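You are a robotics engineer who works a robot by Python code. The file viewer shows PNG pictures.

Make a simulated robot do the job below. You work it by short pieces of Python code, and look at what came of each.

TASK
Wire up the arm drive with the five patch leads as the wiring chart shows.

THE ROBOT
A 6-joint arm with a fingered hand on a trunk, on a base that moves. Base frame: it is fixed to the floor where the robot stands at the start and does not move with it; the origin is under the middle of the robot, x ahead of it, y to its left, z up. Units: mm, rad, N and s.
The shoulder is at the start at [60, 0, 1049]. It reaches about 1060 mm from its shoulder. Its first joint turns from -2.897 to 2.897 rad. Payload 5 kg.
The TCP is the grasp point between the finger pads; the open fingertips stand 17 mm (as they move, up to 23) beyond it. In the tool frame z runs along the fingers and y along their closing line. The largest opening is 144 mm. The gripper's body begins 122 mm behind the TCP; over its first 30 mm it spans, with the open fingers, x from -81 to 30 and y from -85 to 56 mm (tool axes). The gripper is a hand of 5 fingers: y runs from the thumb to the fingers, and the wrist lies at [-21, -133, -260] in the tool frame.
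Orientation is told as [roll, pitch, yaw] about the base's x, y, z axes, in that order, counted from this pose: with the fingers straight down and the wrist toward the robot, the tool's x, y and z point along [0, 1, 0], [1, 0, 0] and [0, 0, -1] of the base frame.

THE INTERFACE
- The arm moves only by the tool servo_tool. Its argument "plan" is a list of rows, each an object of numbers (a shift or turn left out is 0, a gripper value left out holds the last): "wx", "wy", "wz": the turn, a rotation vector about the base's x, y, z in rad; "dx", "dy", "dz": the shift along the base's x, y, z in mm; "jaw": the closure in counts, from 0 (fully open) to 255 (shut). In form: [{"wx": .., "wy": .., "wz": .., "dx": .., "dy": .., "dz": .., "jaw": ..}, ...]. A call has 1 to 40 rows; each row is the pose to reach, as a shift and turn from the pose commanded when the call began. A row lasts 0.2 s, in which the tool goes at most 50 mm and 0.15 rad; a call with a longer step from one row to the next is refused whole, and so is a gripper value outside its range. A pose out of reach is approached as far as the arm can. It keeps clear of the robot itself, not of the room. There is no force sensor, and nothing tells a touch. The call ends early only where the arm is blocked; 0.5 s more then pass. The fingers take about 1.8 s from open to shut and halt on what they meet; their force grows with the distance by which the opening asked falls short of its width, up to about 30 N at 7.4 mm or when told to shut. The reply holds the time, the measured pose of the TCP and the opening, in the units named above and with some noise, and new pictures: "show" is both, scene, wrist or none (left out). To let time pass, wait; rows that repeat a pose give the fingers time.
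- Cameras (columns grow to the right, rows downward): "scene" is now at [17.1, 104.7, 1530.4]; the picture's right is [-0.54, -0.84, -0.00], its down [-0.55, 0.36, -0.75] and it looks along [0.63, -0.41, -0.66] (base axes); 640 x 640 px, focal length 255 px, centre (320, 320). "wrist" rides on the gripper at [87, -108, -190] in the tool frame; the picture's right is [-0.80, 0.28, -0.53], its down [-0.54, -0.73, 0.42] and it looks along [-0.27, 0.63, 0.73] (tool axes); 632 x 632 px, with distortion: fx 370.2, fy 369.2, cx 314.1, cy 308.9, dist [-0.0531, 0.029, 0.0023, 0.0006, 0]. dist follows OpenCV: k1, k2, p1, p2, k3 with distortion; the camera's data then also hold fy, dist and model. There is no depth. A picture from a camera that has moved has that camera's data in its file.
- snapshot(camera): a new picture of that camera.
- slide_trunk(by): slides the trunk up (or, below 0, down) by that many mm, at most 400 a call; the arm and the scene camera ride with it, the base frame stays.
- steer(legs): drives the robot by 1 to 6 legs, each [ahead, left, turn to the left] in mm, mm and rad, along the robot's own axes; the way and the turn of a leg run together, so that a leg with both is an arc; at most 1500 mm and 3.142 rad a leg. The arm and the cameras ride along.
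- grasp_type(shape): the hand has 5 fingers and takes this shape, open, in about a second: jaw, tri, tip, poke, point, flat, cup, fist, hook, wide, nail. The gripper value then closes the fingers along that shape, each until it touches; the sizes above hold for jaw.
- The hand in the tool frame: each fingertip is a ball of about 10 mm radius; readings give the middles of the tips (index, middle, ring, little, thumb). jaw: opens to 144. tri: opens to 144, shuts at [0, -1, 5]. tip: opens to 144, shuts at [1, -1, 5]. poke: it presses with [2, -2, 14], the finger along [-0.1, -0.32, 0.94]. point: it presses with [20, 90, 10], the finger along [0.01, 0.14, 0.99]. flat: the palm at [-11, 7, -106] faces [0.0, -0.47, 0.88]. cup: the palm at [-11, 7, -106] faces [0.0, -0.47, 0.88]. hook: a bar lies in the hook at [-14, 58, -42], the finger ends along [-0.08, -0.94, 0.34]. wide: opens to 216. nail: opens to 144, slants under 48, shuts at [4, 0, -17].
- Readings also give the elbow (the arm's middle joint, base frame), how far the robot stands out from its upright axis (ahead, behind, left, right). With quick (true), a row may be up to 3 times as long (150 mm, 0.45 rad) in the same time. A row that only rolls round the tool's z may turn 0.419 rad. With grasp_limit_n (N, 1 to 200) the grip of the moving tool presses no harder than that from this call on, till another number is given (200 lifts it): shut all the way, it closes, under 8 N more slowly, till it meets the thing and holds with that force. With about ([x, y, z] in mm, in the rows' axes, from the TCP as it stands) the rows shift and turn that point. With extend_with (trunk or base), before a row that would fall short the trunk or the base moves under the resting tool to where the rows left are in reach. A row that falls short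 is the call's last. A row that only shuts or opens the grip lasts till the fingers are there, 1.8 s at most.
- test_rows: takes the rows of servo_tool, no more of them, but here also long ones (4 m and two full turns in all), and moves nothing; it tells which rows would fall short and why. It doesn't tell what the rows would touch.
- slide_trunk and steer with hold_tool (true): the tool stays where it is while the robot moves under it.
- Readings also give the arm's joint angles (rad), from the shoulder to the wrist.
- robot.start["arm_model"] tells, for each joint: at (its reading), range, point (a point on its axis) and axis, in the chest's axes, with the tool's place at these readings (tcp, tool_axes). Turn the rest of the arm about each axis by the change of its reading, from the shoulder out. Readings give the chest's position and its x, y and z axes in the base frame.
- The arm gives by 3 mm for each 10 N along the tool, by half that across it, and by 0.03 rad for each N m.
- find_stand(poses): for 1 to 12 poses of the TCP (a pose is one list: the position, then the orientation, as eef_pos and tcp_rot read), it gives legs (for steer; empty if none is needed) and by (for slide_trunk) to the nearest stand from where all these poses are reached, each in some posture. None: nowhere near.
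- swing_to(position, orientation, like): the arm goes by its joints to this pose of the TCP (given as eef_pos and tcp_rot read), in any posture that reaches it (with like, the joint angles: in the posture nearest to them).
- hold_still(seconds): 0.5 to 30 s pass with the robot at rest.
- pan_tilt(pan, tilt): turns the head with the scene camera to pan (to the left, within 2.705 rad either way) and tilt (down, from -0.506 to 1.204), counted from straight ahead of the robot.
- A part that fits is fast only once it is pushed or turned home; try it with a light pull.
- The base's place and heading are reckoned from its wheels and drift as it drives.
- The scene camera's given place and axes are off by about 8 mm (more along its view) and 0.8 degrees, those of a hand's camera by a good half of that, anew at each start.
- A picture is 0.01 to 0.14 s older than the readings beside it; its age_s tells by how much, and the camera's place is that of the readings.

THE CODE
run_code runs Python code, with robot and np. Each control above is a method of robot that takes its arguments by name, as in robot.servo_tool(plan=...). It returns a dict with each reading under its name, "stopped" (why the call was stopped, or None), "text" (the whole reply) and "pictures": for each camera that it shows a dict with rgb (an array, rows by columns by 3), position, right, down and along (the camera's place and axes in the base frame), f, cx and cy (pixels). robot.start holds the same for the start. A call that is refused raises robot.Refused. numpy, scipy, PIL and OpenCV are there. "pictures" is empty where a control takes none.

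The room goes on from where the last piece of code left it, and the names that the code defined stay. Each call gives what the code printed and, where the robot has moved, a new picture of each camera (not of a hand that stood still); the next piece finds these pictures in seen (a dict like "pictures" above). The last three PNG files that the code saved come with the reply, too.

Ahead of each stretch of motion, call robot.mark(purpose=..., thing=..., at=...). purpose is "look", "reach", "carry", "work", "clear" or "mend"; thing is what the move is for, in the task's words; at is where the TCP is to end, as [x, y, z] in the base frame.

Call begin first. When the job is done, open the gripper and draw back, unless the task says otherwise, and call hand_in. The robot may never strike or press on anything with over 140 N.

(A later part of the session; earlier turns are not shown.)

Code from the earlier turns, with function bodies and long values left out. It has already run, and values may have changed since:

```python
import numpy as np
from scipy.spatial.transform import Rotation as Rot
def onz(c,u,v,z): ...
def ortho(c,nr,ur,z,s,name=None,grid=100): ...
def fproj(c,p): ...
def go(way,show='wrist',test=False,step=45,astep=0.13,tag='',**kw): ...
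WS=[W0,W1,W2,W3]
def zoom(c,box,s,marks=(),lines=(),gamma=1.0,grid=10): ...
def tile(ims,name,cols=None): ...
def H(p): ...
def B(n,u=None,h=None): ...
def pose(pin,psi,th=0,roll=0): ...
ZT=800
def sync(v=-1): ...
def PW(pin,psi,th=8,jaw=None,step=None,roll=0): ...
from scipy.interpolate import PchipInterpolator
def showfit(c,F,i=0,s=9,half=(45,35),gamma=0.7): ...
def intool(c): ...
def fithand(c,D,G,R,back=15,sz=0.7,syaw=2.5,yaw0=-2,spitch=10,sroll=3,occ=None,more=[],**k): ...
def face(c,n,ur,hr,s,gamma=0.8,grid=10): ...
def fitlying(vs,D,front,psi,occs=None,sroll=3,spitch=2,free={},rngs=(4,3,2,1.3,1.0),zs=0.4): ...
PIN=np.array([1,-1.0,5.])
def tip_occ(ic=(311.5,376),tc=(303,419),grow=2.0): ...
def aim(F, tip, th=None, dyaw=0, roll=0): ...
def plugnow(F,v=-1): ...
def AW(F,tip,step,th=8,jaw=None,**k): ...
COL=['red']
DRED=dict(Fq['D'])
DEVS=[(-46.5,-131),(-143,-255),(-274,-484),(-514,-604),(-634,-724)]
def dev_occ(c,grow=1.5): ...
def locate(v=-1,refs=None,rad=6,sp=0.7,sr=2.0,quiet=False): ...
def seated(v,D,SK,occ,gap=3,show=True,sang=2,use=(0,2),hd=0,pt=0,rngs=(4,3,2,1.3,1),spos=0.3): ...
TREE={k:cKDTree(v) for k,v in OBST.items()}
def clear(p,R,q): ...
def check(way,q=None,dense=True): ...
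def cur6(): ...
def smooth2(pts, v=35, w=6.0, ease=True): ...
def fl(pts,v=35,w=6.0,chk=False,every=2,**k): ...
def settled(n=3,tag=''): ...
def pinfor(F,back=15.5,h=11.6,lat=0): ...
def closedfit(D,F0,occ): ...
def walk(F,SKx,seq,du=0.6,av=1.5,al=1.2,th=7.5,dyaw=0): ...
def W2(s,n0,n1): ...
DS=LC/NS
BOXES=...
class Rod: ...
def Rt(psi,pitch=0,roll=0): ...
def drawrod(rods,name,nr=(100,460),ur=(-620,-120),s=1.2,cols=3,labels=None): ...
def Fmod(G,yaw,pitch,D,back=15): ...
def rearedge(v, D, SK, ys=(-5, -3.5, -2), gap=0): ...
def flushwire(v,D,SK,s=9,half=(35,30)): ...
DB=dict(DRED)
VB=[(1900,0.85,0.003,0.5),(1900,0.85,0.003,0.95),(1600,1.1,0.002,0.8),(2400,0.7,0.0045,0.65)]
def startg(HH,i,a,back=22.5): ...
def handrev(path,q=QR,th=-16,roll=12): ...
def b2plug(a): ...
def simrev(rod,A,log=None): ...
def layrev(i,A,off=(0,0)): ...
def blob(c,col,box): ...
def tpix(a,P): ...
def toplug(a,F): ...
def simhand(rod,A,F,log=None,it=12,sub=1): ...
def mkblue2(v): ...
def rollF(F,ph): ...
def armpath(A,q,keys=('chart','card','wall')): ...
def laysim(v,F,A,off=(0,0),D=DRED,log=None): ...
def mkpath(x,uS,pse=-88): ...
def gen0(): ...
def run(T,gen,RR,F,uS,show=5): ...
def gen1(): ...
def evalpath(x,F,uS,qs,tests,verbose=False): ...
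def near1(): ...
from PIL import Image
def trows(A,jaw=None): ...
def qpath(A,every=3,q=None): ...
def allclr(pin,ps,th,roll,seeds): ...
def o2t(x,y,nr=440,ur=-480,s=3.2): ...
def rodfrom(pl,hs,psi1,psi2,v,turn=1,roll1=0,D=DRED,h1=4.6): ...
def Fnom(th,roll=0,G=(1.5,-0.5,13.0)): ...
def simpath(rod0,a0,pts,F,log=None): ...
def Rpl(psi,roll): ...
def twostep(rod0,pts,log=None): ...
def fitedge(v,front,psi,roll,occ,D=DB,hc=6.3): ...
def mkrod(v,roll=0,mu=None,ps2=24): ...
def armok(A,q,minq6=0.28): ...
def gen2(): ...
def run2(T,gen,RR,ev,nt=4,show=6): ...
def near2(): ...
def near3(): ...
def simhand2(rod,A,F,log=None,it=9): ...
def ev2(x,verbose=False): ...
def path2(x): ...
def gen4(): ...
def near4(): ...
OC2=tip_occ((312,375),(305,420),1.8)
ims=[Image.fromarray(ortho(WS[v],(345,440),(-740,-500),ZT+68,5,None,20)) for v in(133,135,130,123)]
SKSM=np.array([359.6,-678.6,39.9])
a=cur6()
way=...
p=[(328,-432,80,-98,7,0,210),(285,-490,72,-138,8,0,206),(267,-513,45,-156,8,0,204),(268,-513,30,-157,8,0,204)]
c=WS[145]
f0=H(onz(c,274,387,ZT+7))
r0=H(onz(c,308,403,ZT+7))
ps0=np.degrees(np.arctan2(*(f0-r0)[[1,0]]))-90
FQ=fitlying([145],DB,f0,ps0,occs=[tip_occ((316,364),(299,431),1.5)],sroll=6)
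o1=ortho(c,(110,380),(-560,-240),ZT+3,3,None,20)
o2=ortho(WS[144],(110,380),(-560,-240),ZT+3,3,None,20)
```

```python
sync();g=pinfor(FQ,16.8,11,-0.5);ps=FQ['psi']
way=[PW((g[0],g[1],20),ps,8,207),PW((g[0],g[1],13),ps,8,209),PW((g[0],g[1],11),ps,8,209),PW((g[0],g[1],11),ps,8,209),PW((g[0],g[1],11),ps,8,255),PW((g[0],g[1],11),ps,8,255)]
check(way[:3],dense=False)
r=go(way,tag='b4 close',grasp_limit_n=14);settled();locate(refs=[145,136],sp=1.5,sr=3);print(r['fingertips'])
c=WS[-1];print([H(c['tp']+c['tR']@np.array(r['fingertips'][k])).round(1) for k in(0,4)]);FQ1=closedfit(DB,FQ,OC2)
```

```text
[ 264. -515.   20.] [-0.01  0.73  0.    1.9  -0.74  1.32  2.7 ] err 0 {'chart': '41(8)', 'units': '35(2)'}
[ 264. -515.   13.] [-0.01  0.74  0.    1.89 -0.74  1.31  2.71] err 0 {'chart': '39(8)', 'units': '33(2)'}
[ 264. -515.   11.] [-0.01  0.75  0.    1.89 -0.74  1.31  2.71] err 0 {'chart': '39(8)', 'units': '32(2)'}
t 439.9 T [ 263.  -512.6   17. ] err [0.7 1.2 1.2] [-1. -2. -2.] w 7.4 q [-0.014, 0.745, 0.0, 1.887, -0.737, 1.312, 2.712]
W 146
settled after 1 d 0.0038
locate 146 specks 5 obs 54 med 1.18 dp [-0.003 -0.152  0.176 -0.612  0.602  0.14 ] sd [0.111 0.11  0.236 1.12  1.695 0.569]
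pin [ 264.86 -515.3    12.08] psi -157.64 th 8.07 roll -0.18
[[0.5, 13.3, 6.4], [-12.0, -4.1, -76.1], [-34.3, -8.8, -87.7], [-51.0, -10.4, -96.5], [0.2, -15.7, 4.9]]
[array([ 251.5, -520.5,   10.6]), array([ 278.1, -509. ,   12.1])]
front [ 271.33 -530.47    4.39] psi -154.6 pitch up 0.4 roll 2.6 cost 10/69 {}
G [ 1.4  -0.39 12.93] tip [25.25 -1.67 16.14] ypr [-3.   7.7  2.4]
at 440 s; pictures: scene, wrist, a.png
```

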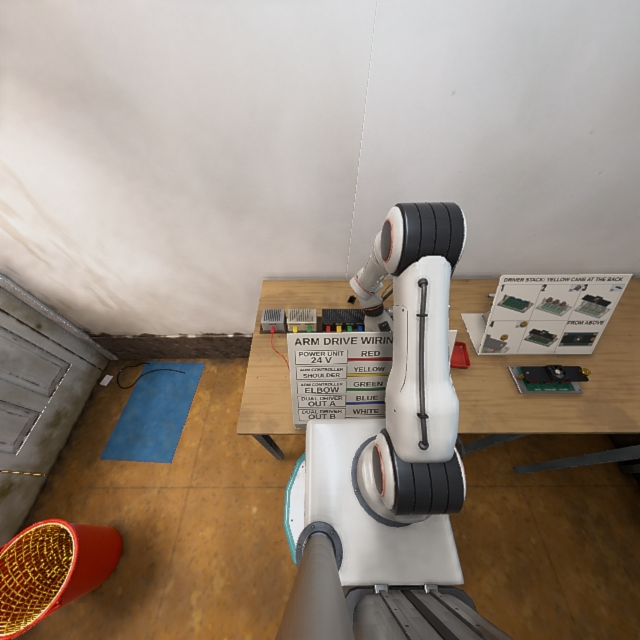

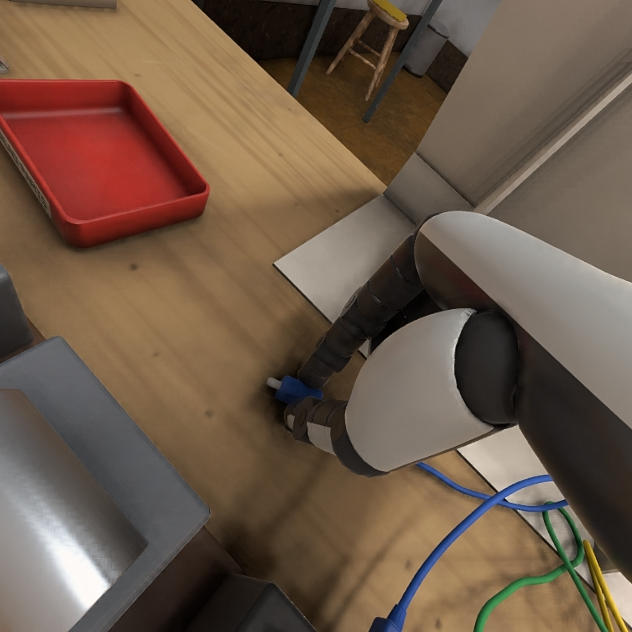

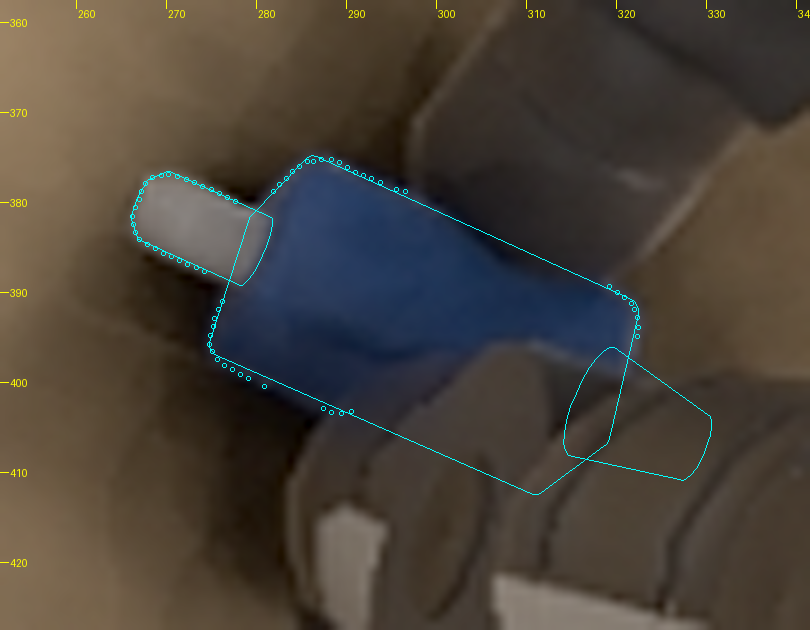

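```python
p_,R_,ps,th=aim(FQ1,(352.5,SKSM[1],40),th=7);pe=H(p_+R_@PIN);print(pe,ps)
p=[(266,-518,26,-156,8,0),(283,-575,58,-132,8,0),(314,-655,58,-100,7.5,0),(pe[0],pe[1],pe[2],ps,7,0)]
fl(p,v=26,w=7,chk=True);go(smooth2(p,26,7),test=True,astep=0.15)
```

```text
[ 327.069 -677.922   48.106] -93.03555683924071
12 rows
0 [ 265. -516.   19.] [-0.01  0.73  0.    1.9  -0.75  1.32  2.7 ] err 0 {'chart': '41(8)', 'units': '34(2)'}
2 [ 272. -535.   44.] [ 0.    0.65  0.    1.95 -0.84  1.31  2.61] err 0 {'chart': '36(8)', 'units': '43(1)'}
4 [ 282. -572.   58.] [ 0.04  0.58  0.    2.03 -1.    1.19  2.51] err 0 {'chart': '32(8)', 'units': '44(0)'}
6 [ 293. -605.   58.] [ 0.1   0.55  0.    2.1  -1.15  1.04  2.45] err 0 {'units': '40(0)', 'tray': '40(3)'}
8 [ 307. -639.   58.] [ 0.19  0.52  0.    2.15 -1.33  0.88  2.41] err 0 {'units': '35(0)', 'tray': '18(3)'}
10 [ 323. -672.   52.] [ 0.28  0.54  0.    2.14 -1.49  0.74  2.38] err 0 {'units': '23(0)', 'tray': '13(3)'}
11 [ 327. -678.   48.] [ 0.3   0.55  0.    2.13 -1.52  0.71  2.38] err 0 {'units': '19(0)', 'tray': '12(3)'}
12 every row is in reach
fingertips at the last pose, as now bent (base frame): [[823.0, -438.0, 847.0], [805.0, -416.0, 928.0], [782.0, -406.0, 936.0], [766.0, -401.0, 942.0], [829.0, -410.0, 849.0]]
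at 440 s; pictures: scene, wrist
```

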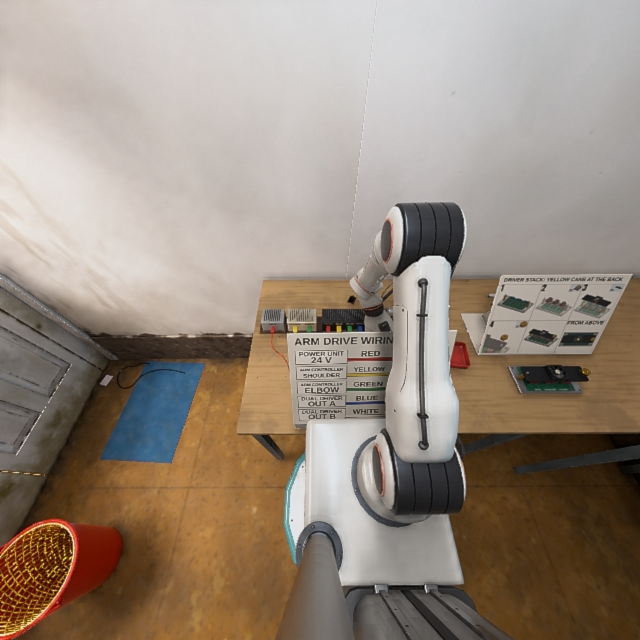

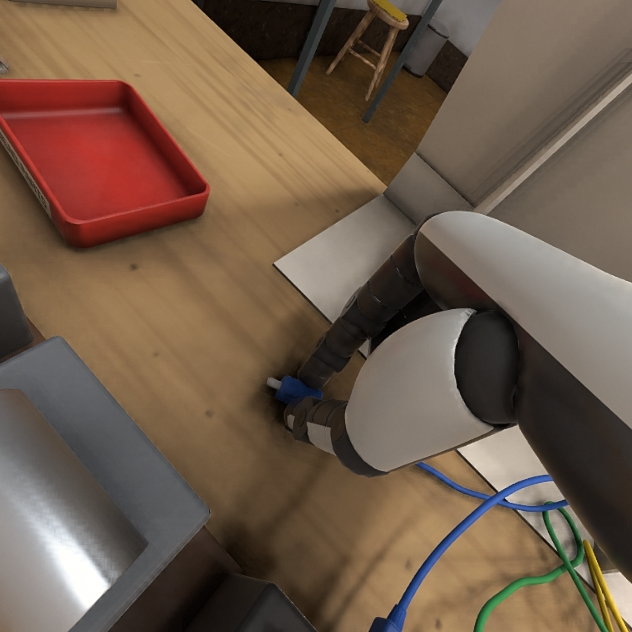

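```python
robot.mark(purpose='carry',thing='second blue plug to SHOULDER MOTOR IN',at=[float(x) for x in p_])
r=fl(p,v=24,w=7,tag='b4 front',show='both');settled();locate(refs=[136,135,145,117,118],sp=1.5,sr=3);print(r['fingertips'])
c=WS[-1];FQa=fithand(c,DB,FQ1['G'],FQ1['R'],occ=OC2|dev_occ(c,2.5),sz=0.4,syaw=10,yaw0=0,spitch=3,rngs=(5,4,3,2,1.3,1.0));showfit(intool(c),FQa,0).save('a.png');plugnow(FQa)
ortho(c,(300,440),(-740,-580),ZT+68,6,'o.png',20);print(DEVS)
```

```text
t 443.3 T [ 324.2 -677.3   53. ] err [-0.9  1.7  0.1] [ 3. -1.  5.] w 7.4 q [0.29, 0.552, 0.0, 2.129, -1.513, 0.714, 2.374]
W 147
settled after 1 d 0.0079
locate 147 specks 4 obs 28 med 0.35 dp [ 0.076  0.312 -0.282  0.979  0.683  0.852] sd [0.32  0.148 0.676 1.488 2.299 0.727]
pin [ 327.86 -677.03   48.78] psi -92.78 th 7.16 roll -0.10
[[0.5, 13.3, 6.4], [-12.1, -3.3, -83.8], [-36.1, -6.6, -93.3], [-52.2, -7.8, -100.6], [0.2, -15.7, 4.9]]
G [ 1.47 -0.5  12.97] tip [25.43 -2.22 14.91] ypr [-4.1  4.6  5. ] sd [0.16 0.37 0.66 1.82 1.85 1.25] cost 8/67
tip [ 353.37 -677.04   42.  ] heading left 1.3 pitch up 2.5 roll 4.9
[(-46.5, -131), (-143, -255), (-274, -484), (-514, -604), (-634, -724)]
at 443 s; pictures: scene, wrist, a.png, o.png
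```

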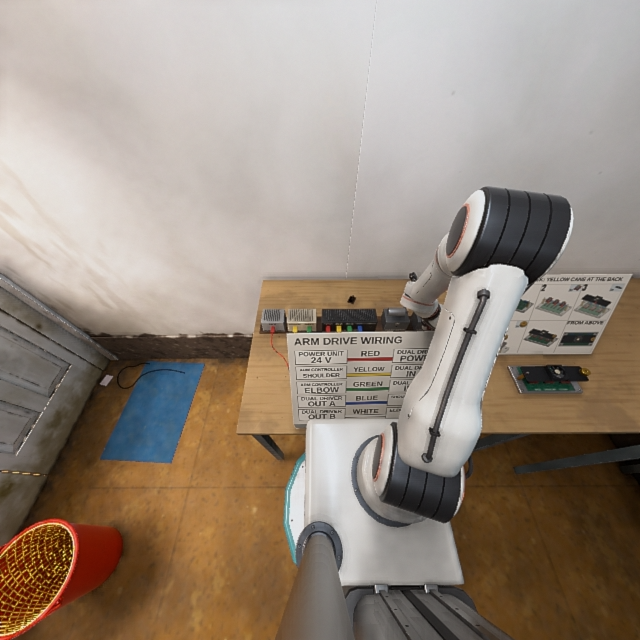

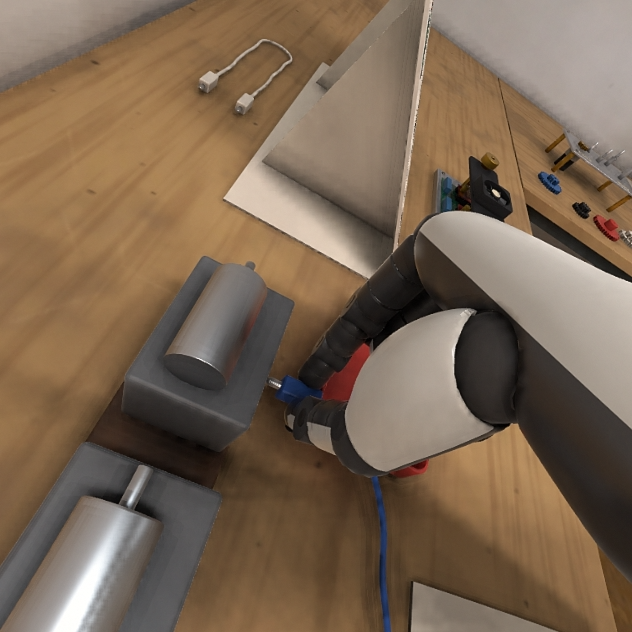

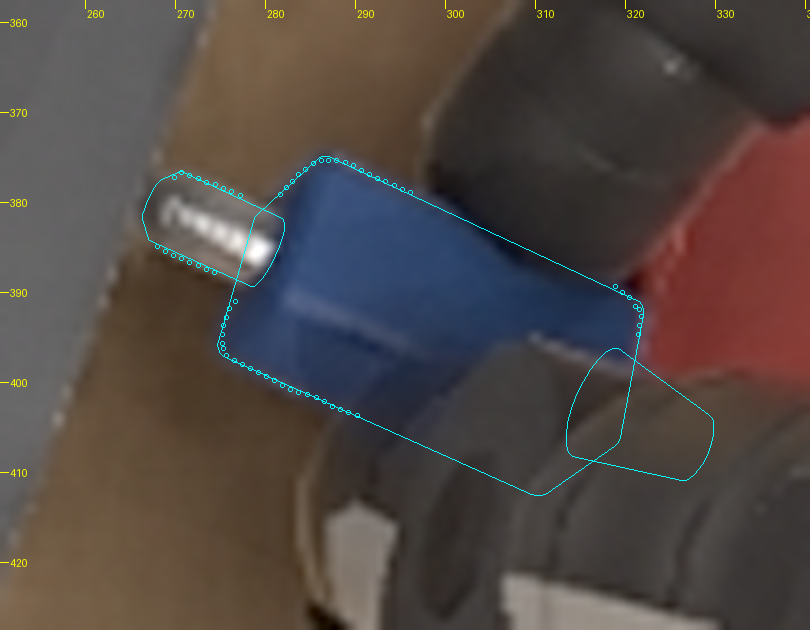

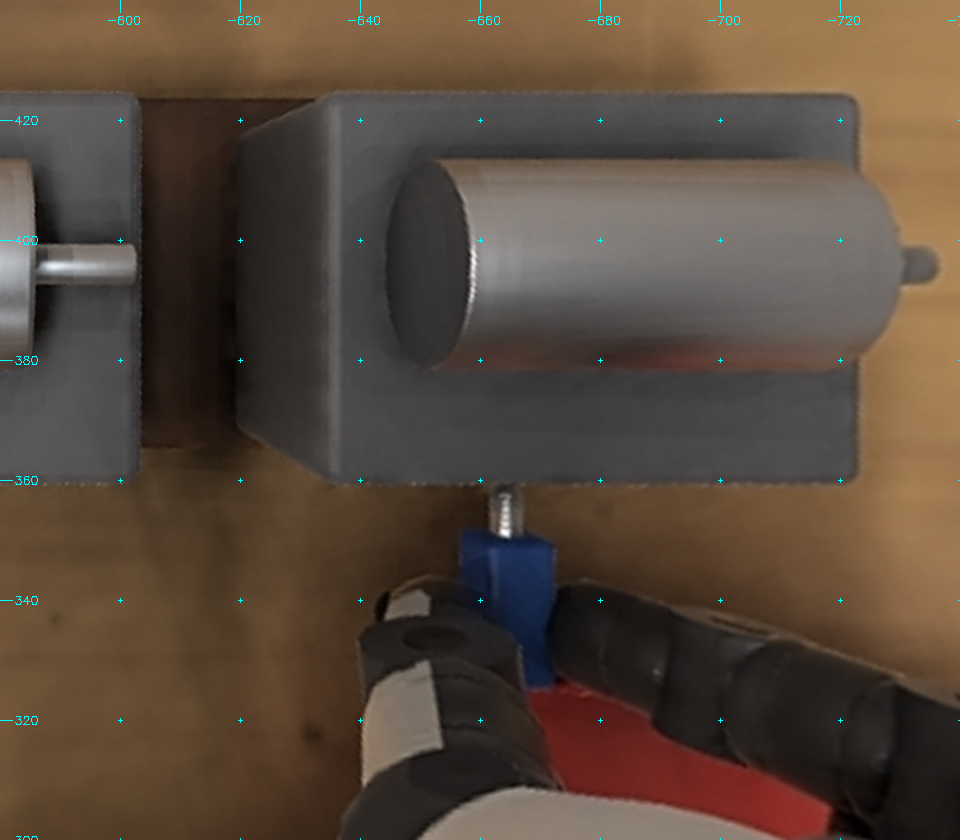

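```python
plugnow(FQ1);sync()
FQb=Fmod((1.45,-0.4,12.95),-3.3,6.8,DB);FQb['tip']=np.array([25.3,-1.85,15.8]);plugnow(FQb)
way=[AW(FQb,(355.5,-678.3,40.3),50,th=7),AW(FQb,(357.5,-678.5,40.0),50,th=7),AW(FQb,(359.5,-678.4,39.9),50,th=7),AW(FQb,(361.5,-678.3,39.8),50,th=7),AW(FQb,(364,-678.1,39.7),50,th=7)]
check(way[-1:],dense=False)
robot.mark(purpose='work',thing='second blue plug into SHOULDER MOTOR IN',at=[float(x) for x in AW(FQb,(368.7,-678.6,39.9),50,th=7)[0]])
r=go(way,tag='b4 in1');settled();locate(refs=[147,136,117],sp=1.0,sr=2.5);print(r['fingertips'])
c=WS[-1];FQc=fithand(c,DB,FQb['G'],FQb['R'],occ=OC2|dev_occ(c,2.5),sz=0.3,syaw=8,yaw0=-3,spitch=1,use=(0,2),rngs=(4,3,2,1.3,1.0));plugnow(FQc);showfit(intool(c),FQc,0).save('a.png')
```

```text
tip [ 353.32 -677.58   40.74] heading left 0.3 pitch up -0.5 roll 2.6
tip [ 353.33 -677.41   41.09] heading left 0.5 pitch up 0.4 roll -0.3
[ 339. -677.   47.] [ 0.29  0.57  0.    2.09 -1.49  0.72  2.35] err 0 {'units': '8(0)', 'tray': '20(3)'}
t 444.8 T [ 334.5 -678.8   51.1] err [-2.4  0.1 -1.2] [ 4.  8. -5.] w 6.7 q [0.283, 0.576, 0.0, 2.086, -1.468, 0.737, 2.323]
W 148
settled after 1 d 0.0031
locate 148 specks 3 obs 51 med 0.31 dp [ 1.273  0.795  0.485  0.721 -0.1   -0.182] sd [0.124 0.142 0.365 1.081 1.292 0.532]
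pin [ 336.93 -678.16   47.12] psi -93.51 th 6.36 roll -0.07
[[0.5, 13.3, 6.4], [-12.1, -3.3, -83.8], [-36.1, -6.6, -93.3], [-52.2, -7.8, -100.6], [-0.5, -16.1, 3.1]]
G [ 1.35 -0.39 12.91] tip [25.27 -1.25 15.74] ypr [-2.1  6.8  2.8] sd [0.33 0.27 0.41 2.17 0.99 0.94] cost 4/27
tip [ 362.21 -679.45   39.12] heading left -1.4 pitch up -0.4 roll 2.9
at 445 s; pictures: scene, wrist, a.png
```

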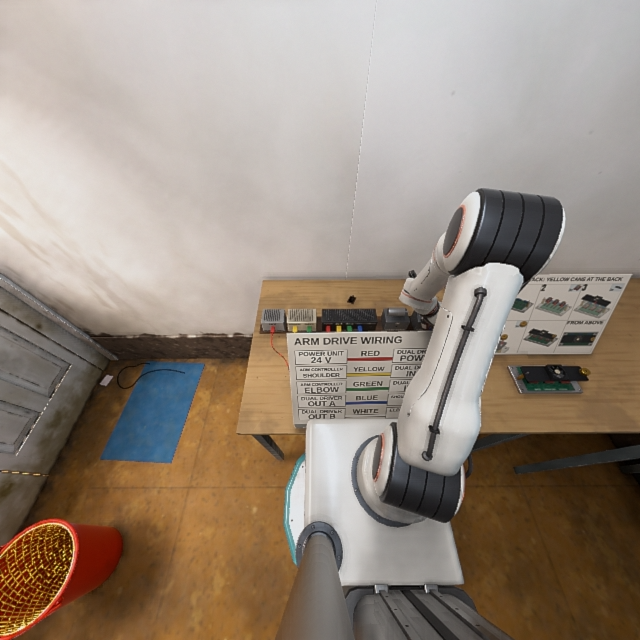

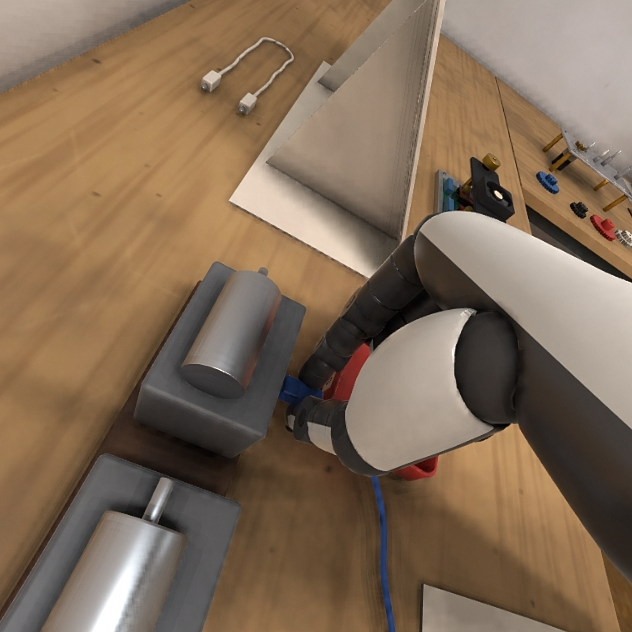

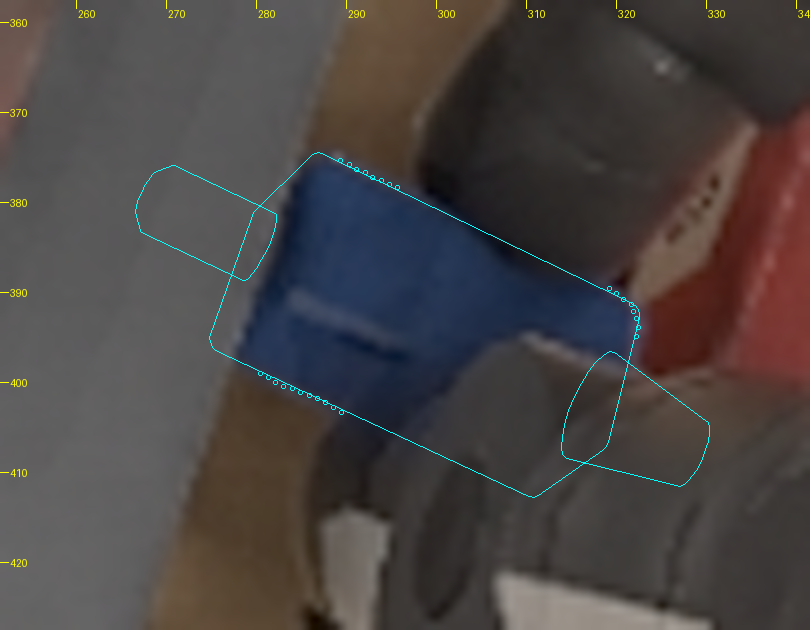

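```python
way=walk(FQb,SKSM+[0,0,-0.3],W2('LUDRLUD',366,374.5),du=1.6,av=2.0,al=1.5,th=7,dyaw=0.5)
r=go(way,tag='b4 in2',grasp_limit_n=18);settled();locate(refs=[148,147],sp=1.0,sr=2.5);print(r['fingertips'])
c=WS[-1];S=seated(-1,DB,SKSM,OC2,gap=1.5,rngs=(5,4,3,2,1.3,1));print(rearedge(-1,DB,SKSM));flushwire(-1,DB,SKSM).save('b.png')
```

```text
t 447.9 T [ 340.9 -677.7   52.2] err [-6.4  1.   0. ] [ 2.  8. -9.] w 7.6 q [0.276, 0.586, 0.0, 2.065, -1.456, 0.74, 2.309]
W 149
settled after 1 d 0.0034
locate 149 specks 4 obs 94 med 0.4 dp [ 0.009 -1.016  0.003  0.478  1.141 -1.556] sd [0.084 0.101 0.272 0.786 1.235 0.456]
pin [ 344.76 -677.11   47.24] psi -93.38 th 6.48 roll -0.04
[[1.5, 14.3, 5.8], [-12.1, -3.3, -83.8], [-36.1, -6.6, -93.3], [-52.2, -7.8, -100.6], [-0.2, -14.5, 4.5]]
front [ 359.33 -678.62   39.91] gap 0.27 +- 0.37 heading 0.3 pitch -0.2 roll 0.1 n 9 cost 1
in tool: axis at x=1 [ 1.    0.55 12.34] back 13.8 ypr [-3.7  6.6  0.1]
[-0.   -0.05 -0.  ]
at 448 s; pictures: scene, wrist, a.png, b.png
```

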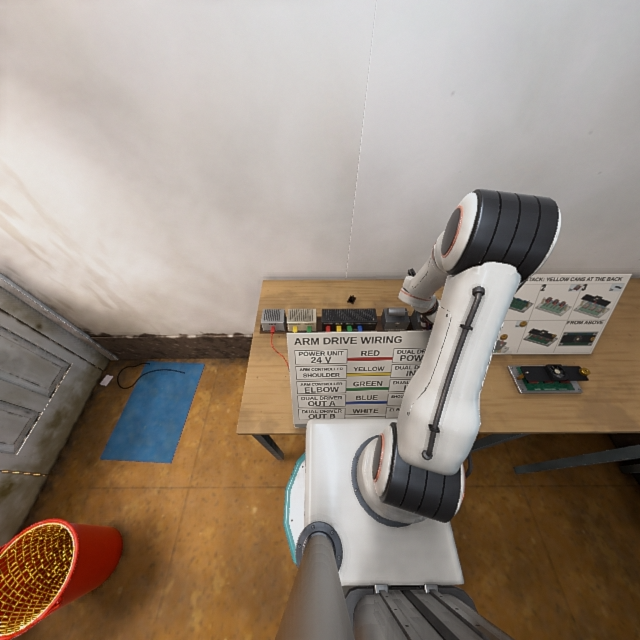

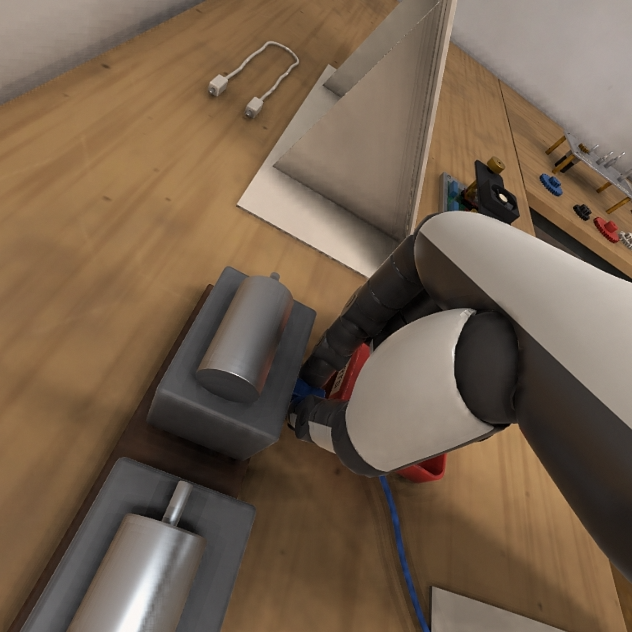

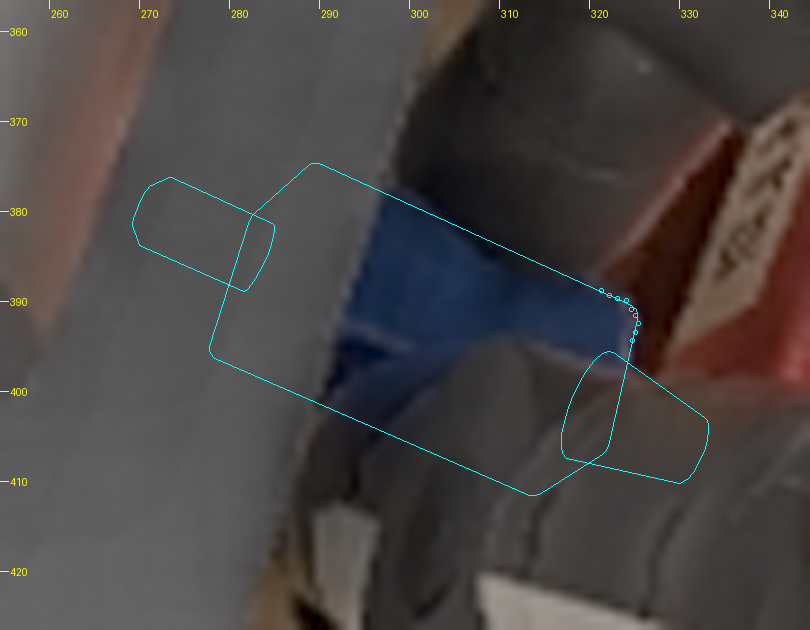

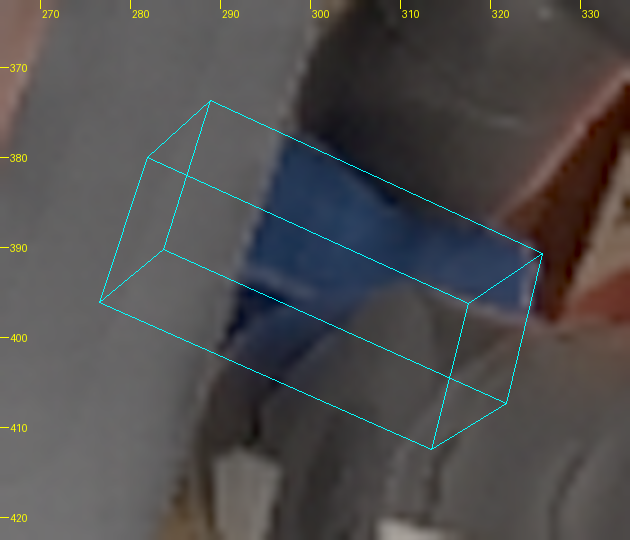

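```python
way=[AW(FQb,(370,-678,39.7),50,th=7),AW(FQb,(366.3,-678.5,39.8),50,th=7),AW(FQb,(366.3,-678.5,39.8),50,th=7)]
r=go(way,tag='b4 pull');settled();locate(refs=[149,148,147],sp=1.0,sr=2.5);print(r['fingertips'])
c=WS[-1];S=seated(-1,DB,SKSM,OC2,gap=0.5,rngs=(3,2,1.3,1));print(rearedge(-1,DB,SKSM));flushwire(-1,DB,SKSM).save('b.png')
zoom(c,(185,25,315,135),8).save('c.png')
```

```text
t 448.7 T [ 339.4 -678.7   52.5] err [0.2 0.  0.1] [1. 5. 1.] w 7.8 q [0.281, 0.579, 0.0, 2.075, -1.466, 0.735, 2.323]
W 150
settled after 1 d 0.0050
locate 150 specks 4 obs 151 med 0.32 dp [ 2.422 -1.902  1.942 -1.133  2.165 -0.344] sd [0.051 0.065 0.175 0.566 0.929 0.333]
pin [ 342.98 -678.02   47.23] psi -93.32 th 6.59 roll -0.03
[[1.6, 12.6, 6.1], [-12.1, -3.3, -83.8], [-36.1, -6.6, -93.3], [-52.2, -7.8, -100.6], [-0.1, -15.0, 4.3]]
front [ 359.13 -678.62   39.91] gap 0.47 +- 0.37 heading 0.4 pitch -0.2 roll 0.3 n 7 cost 0
in tool: axis at x=1 [ 1.   -0.32 12.31] back 15.4 ypr [-3.7  6.8  0.2]
[0.05 0.1  0.25]
at 449 s; pictures: scene, wrist, a.png, b.png, c.png
```

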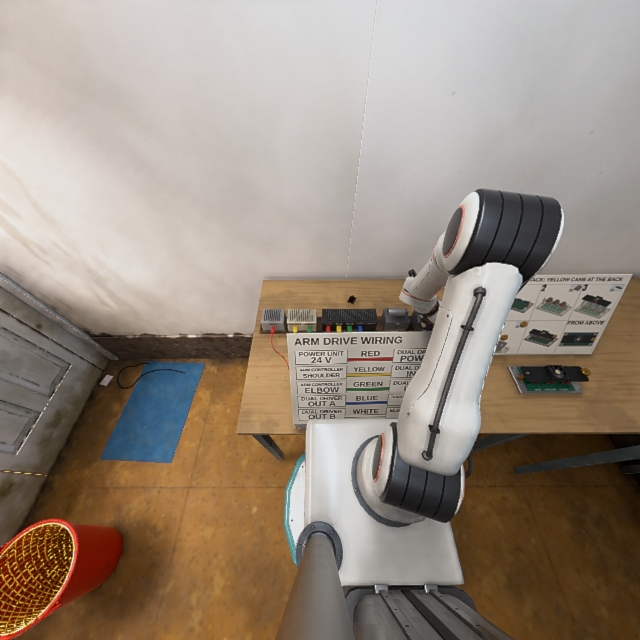

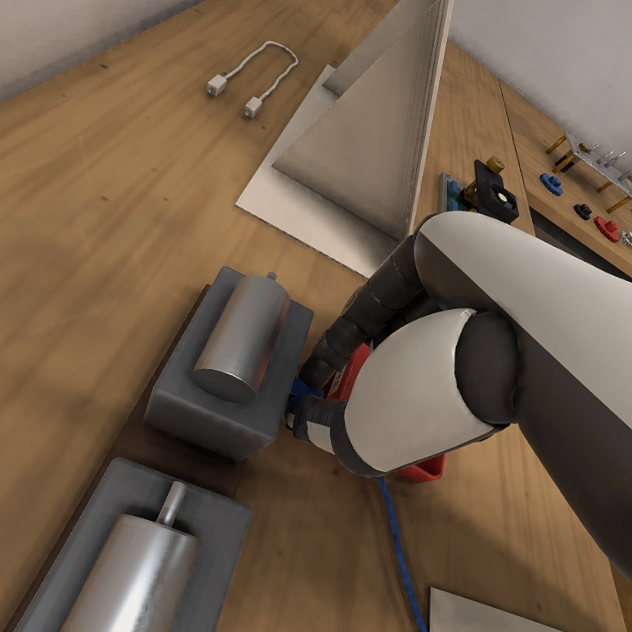

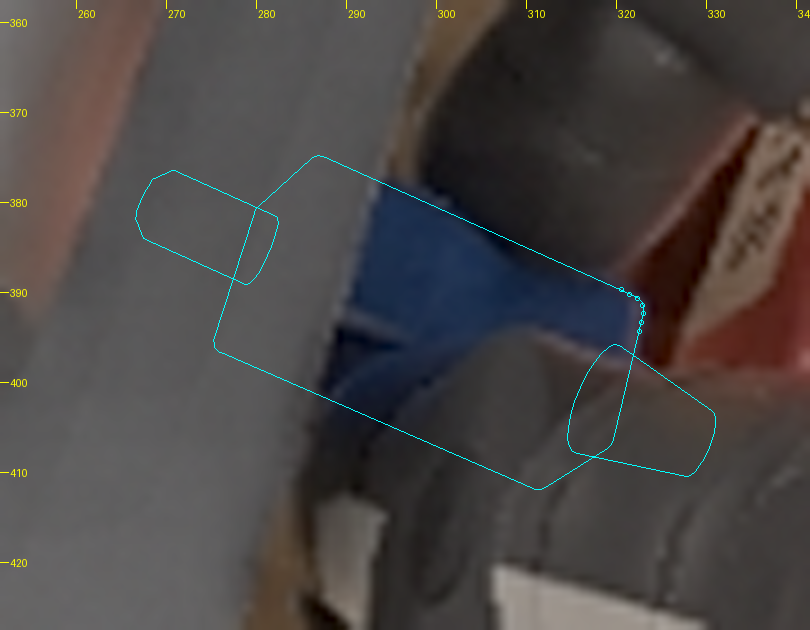

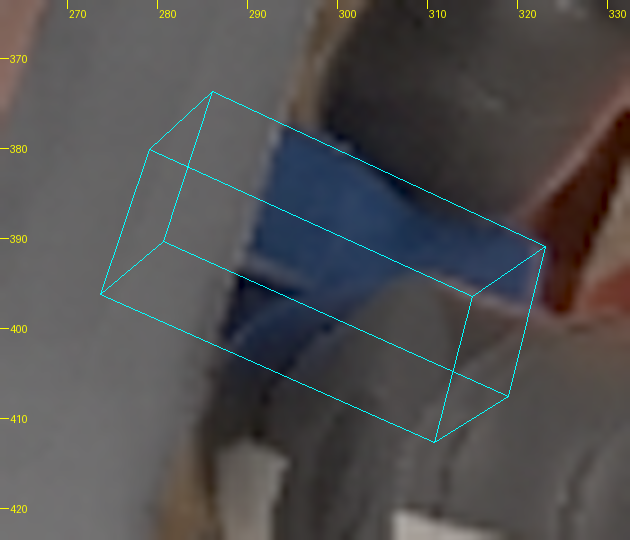

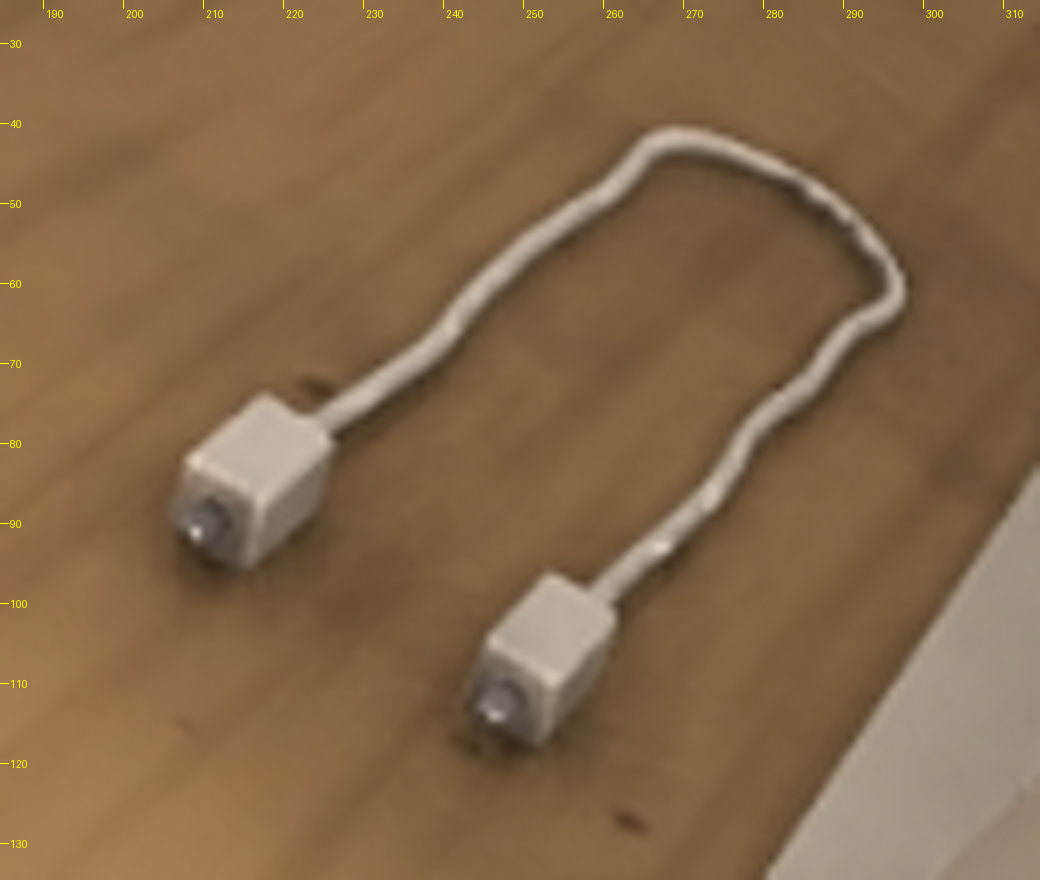

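```python
COL[0]='white'
def proj_pt(v,P_): return fproj(WS[v],B(P_))[0]
for v in(150,117,116,113): print(v,proj_pt(v,(542,-1015,4)).round(),proj_pt(v,(492,-1015,4)).round())
ims=[Image.fromarray(ortho(WS[v],(430,590),(-1250,-950),ZT+4,3,None,20)) for v in(150,117,116,118)];tile(ims,'o.png',cols=2)
Pc=TREE['card'].data;print(Pc.min(0),Pc.max(0));print(np.unique(Pc[:,1].round(-1))[-12:])
for h in(0,50,100,150,200,250): m=np.abs(Pc[:,2]-h)<8;print(h,Pc[m][:,0].min().round(),Pc[m][:,0].max().round())
```

```text
150 [215.  85.] [253. 108.]
117 [301. 161.] [340. 173.]
116 [198. 537.] [177. 570.]
113 [396. 568.] [377. 633.]
[  255.988 -1265.        0.   ] [ 437.988 -848.     264.   ]
[-960. -950. -940. -930. -920. -910. -900. -890. -880. -870. -860. -850.]
0 256.0 438.0
50 280.0 427.0
100 310.0 414.0
150 338.0 401.0
200 368.0 389.0
250 395.0 401.0
at 449 s; pictures: o.png
```

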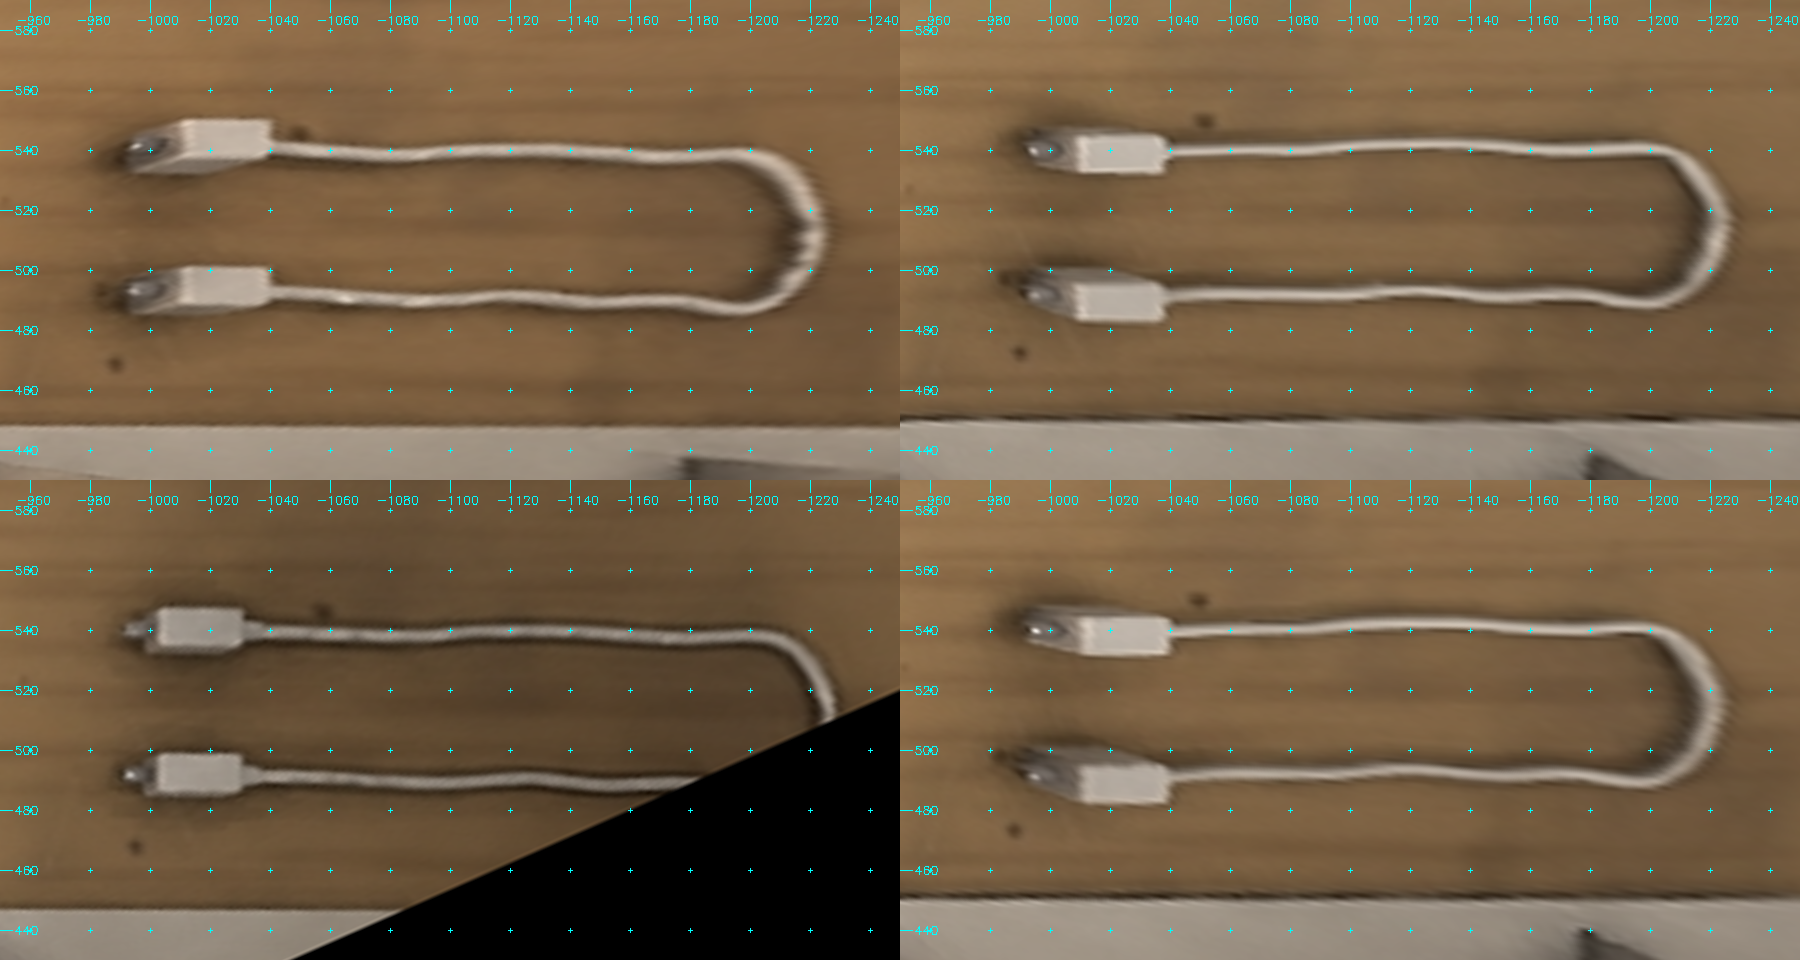

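```python
sW=[[0.7,1.0,0,1.2,0.5,0.5,-1.5],[0.6,1.0,0,1.2,-1.2,0.6,0.5],[0.6,1.0,0,1.2,-2.2,0.6,1.5],[0.6,1.0,0,1.2,1.8,0.6,-2.5]]
def cell(pin,ps,th,ro):
    best=None
    for q in sW:
        q=np.array(q,float)
        for k in range(2): q,e,o=clear(*pose(pin,ps,th,ro),q)
        m_=min(v[0] for v in o.values());kk=min(o,key=lambda z:o[z][0])
        if e<1 and q[5]>0 and(best is None or m_>best[0]): best=(m_,kk,o[kk][1],q)
    return '   none            ' if best is None else '%4.0f%s(%2d) q5%4.1f q6%4.1f'%(best[0],best[1][:2],best[2],best[3][4],best[3][5])
for nm,pin in(('Wa',(492,-1015,12)),('Wb',(540.3,-1015,12))):
    print(nm)
    for ro in(0,4):
        for th in(-25,-35,-42,-50,-58): print(' r%d th%d'%(ro,th),' | '.join('%3d:'%ps+cell(pin,ps,th,ro) for ps in(0,-10,-20,-30)))
```

```text
Wa
 r0 th-25   0: -45ca(11) q5 0.6 q6 0.4 | -10: -46ca(11) q5 0.2 q6 0.3 | -20: -47ca(11) q5-0.5 q6 0.3 | -30: -35ca(11) q5-0.8 q6 0.4
 r0 th-35   0: -41ca(11) q5 1.4 q6 0.1 | -10: -44ca(11) q5-1.3 q6 0.1 | -20: -34ca(11) q5-1.3 q6 0.3 | -30: -11ca(16) q5-1.3 q6 0.5
 r0 th-42   0:   none             | -10: -37ca(11) q5-2.1 q6 0.2 | -20:  -7ca(11) q5-1.7 q6 0.4 | -30:  16ca(16) q5-1.5 q6 0.6
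 r0 th-50   0:   none             | -10:  -5ca(11) q5-2.3 q6 0.4 | -20:  18ca( 2) q5-1.9 q6 0.6 | -30:  25ch(15) q5-1.7 q6 0.7
 r0 th-58   0:   none             | -10:   4ca( 2) q5-2.5 q6 0.6 | -20:  17ca( 2) q5-2.1 q6 0.7 | -30:   5ch(14) q5-1.8 q6 0.9
 r4 th-25   0: -44ca(11) q5 0.3 q6 0.4 | -10: -42ca(11) q5-0.1 q6 0.4 | -20: -39ca(11) q5-0.5 q6 0.5 | -30: -28ca(16) q5-0.7 q6 0.6
 r4 th-35   0: -47ca(11) q5 0.0 q6 0.1 | -10: -46ca(11) q5-0.9 q6 0.2 | -20: -24ca(16) q5-1.1 q6 0.4 | -30:  -8ca(16) q5-1.1 q6 0.7
 r4 th-42   0: -44ca(11) q5-2.2 q6 0.1 | -10: -27ca(11) q5-1.6 q6 0.3 | -20:   2ca(16) q5-1.4 q6 0.5 | -30:  20ca(16) q5-1.3 q6 0.7
 r4 th-50   0: -24ca(11) q5-2.6 q6 0.3 | -10:   6ca(11) q5-2.0 q6 0.4 | -20:  24ca( 2) q5-1.7 q6 0.6 | -30:   1ch(14) q5-1.5 q6 0.8
 r4 th-58   0:  -4ca( 2) q5-2.7 q6 0.5 | -10:  11ca( 2) q5-2.2 q6 0.6 | -20:  23ca( 2) q5-1.9 q6 0.8 | -30: -29ch(14) q5-1.6 q6 1.0
Wb
 r0 th-25   0: -48ca(11) q5 0.3 q6 0.5 | -10: -33ca(16) q5-0.1 q6 0.4 | -20: -34ca(16) q5-0.4 q6 0.5 | -30: -31ch(14) q5-0.6 q6 0.8
 r0 th-35   0: -39ca(11) q5 0.3 q6 0.2 | -10: -38ca(16) q5-0.7 q6 0.2 | -20: -12ca(16) q5-1.0 q6 0.4 | -30: -49ch(14) q5-1.0 q6 0.8
 r0 th-42   0: -31ca(11) q5-2.0 q6 0.0 | -10: -11ca(16) q5-1.4 q6 0.3 | -20:  16ca(16) q5-1.3 q6 0.5 | -30:   none            
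 r0 th-50   0: -12ca(11) q5-2.6 q6 0.3 | -10:  19ca(16) q5-2.0 q6 0.4 | -20:  11ch(14) q5-1.6 q6 0.6 | -30:   none            
 r0 th-58   0:  14ca(11) q5-2.7 q6 0.5 | -10:  26ch(15) q5-2.2 q6 0.5 | -20:  -8ch(14) q5-1.8 q6 0.7 | -30:   none            
 r4 th-25   0: -31ca(11) q5 0.0 q6 0.6 | -10: -32ca(16) q5-0.2 q6 0.7 | -20:   none             | -30:   none            
 r4 th-35   0: -39ca(16) q5-0.2 q6 0.3 | -10: -29ca(16) q5-0.7 q6 0.4 | -20: -17ch(14) q5-0.8 q6 0.6 | -30:   none            
 r4 th-42   0: -27ca(16) q5-1.1 q6 0.2 | -10:  -3ca(16) q5-1.2 q6 0.4 | -20: -15ch(14) q5-1.1 q6 0.6 | -30:   none            
 r4 th-50   0:   1ca(16) q5-2.1 q6 0.3 | -10:  27ch(15) q5-1.7 q6 0.5 | -20: -25ch(14) q5-1.4 q6 0.7 | -30:   none            
 r4 th-58   0:  28ca(16) q5-2.4 q6 0.5 | -10:  16ch(15) q5-2.0 q6 0.6 | -20: -43ch(14) q5-1.6 q6 0.8 | -30:   none
at 449 s; pictures: none, as the robot has not moved
```

```python
BOXES[:]=[(np.array(a,float),np.array(b,float)) for a,b in[((359.6,-484,-50),(425,-50,72)),((359.6,-602.7,-50),(425,-514.3,68)),((359.6,-722.7,-50),(425,-634.5,68)),((377,-588,-50),(408,-526,99)),((377,-708,-50),(408,-646,99)),((353.5,-748,-50),(431,-35,10.3)),((0,-607,-50),(199,-186,1.3)),((205,-805,-50),(308,-668,28)),((655,-1500,-50),(900,200,2000)),((250,-1270,-50),(448,-845,1.3)),((250,-1270,-50),(330,-848,130)),((300,-945,-50),(432,-930,30)),((320,-685,-50),(360,-672,46))]]
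def simplug(rod,pts,log=None,step=16,it=10):
    # pts: pinch point (n,u,h of the axis), psi, pitch, roll
    A=np.array(pts,float);d=np.diff(A,axis=0);L=np.maximum(np.linalg.norm(d[:,:3],axis=1),np.abs(d[:,3:]).max(1)*2)+1e-6;ss=np.r_[0,np.cumsum(L)];f=PchipInterpolator(ss,A)
    for a in f(np.linspace(0,ss[-1],int(ss[-1]/step)+2))[1:]:
        R=Rt(a[3],a[4],a[5]);rod.hold(a[:3]-21.5*R[:,0],R);rod.solve(it)
        if log is not None:
            e=Rot.from_matrix(rod.R0.T@rod.R[0]).as_rotvec();M=rod.EI/DS*2*e*[rod.gam,1,1];log.append((a,rod.P.copy(),rod.plug(),M))
    rod.solve(it);rod.solve(it);return rod
def white0(which,v):
    n0=492 if which=='a' else 540.3;rod=Rod((n0,-1015.5-21.5,4.6),Rt(0),1 if which=='a' else -1,*v[:3],DRED,v[3]);rod.solve(20,fric=False);rod.solve(5);return rod,n0
out=[];lab=[]
for which in'ab':
    for v in VB[:3]:
        rod,n0=white0(which,v)
        simplug(rod,[(n0,-1015.5,4.6,0,0,0),(n0+2,-990,9,0,0,0),(518,-850,12,-10,0,0),(520,-765,8,-25,0,0),(518,-775,4.6,-25,0,0)]);out.append(rod.P.copy());lab.append(which+' '+str(rod.plug().round()))
        log=[];simplug(rod,[(518,-775,4.6,-25,0,0),(500,-775,40,-35,0,0),(400,-775,65,-55,0,0),(325,-745,75,-70,0,0),(305,-660,80,-75,0,0),(305,-520,65,-82,0,0),(318,-460,42,-90,0,0),(344,-458,40,-90,0,0)],log);out.append(rod.P.copy());lab.append(str(rod.plug().round())+' M '+str(np.abs([l[3] for l in log]).max(0).round()))
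drawrod(out,'a.png',nr=(190,660),ur=(-1230,-400),s=0.55,cols=4,labels=lab)
```

```text
at 449 s; pictures: a.png
```

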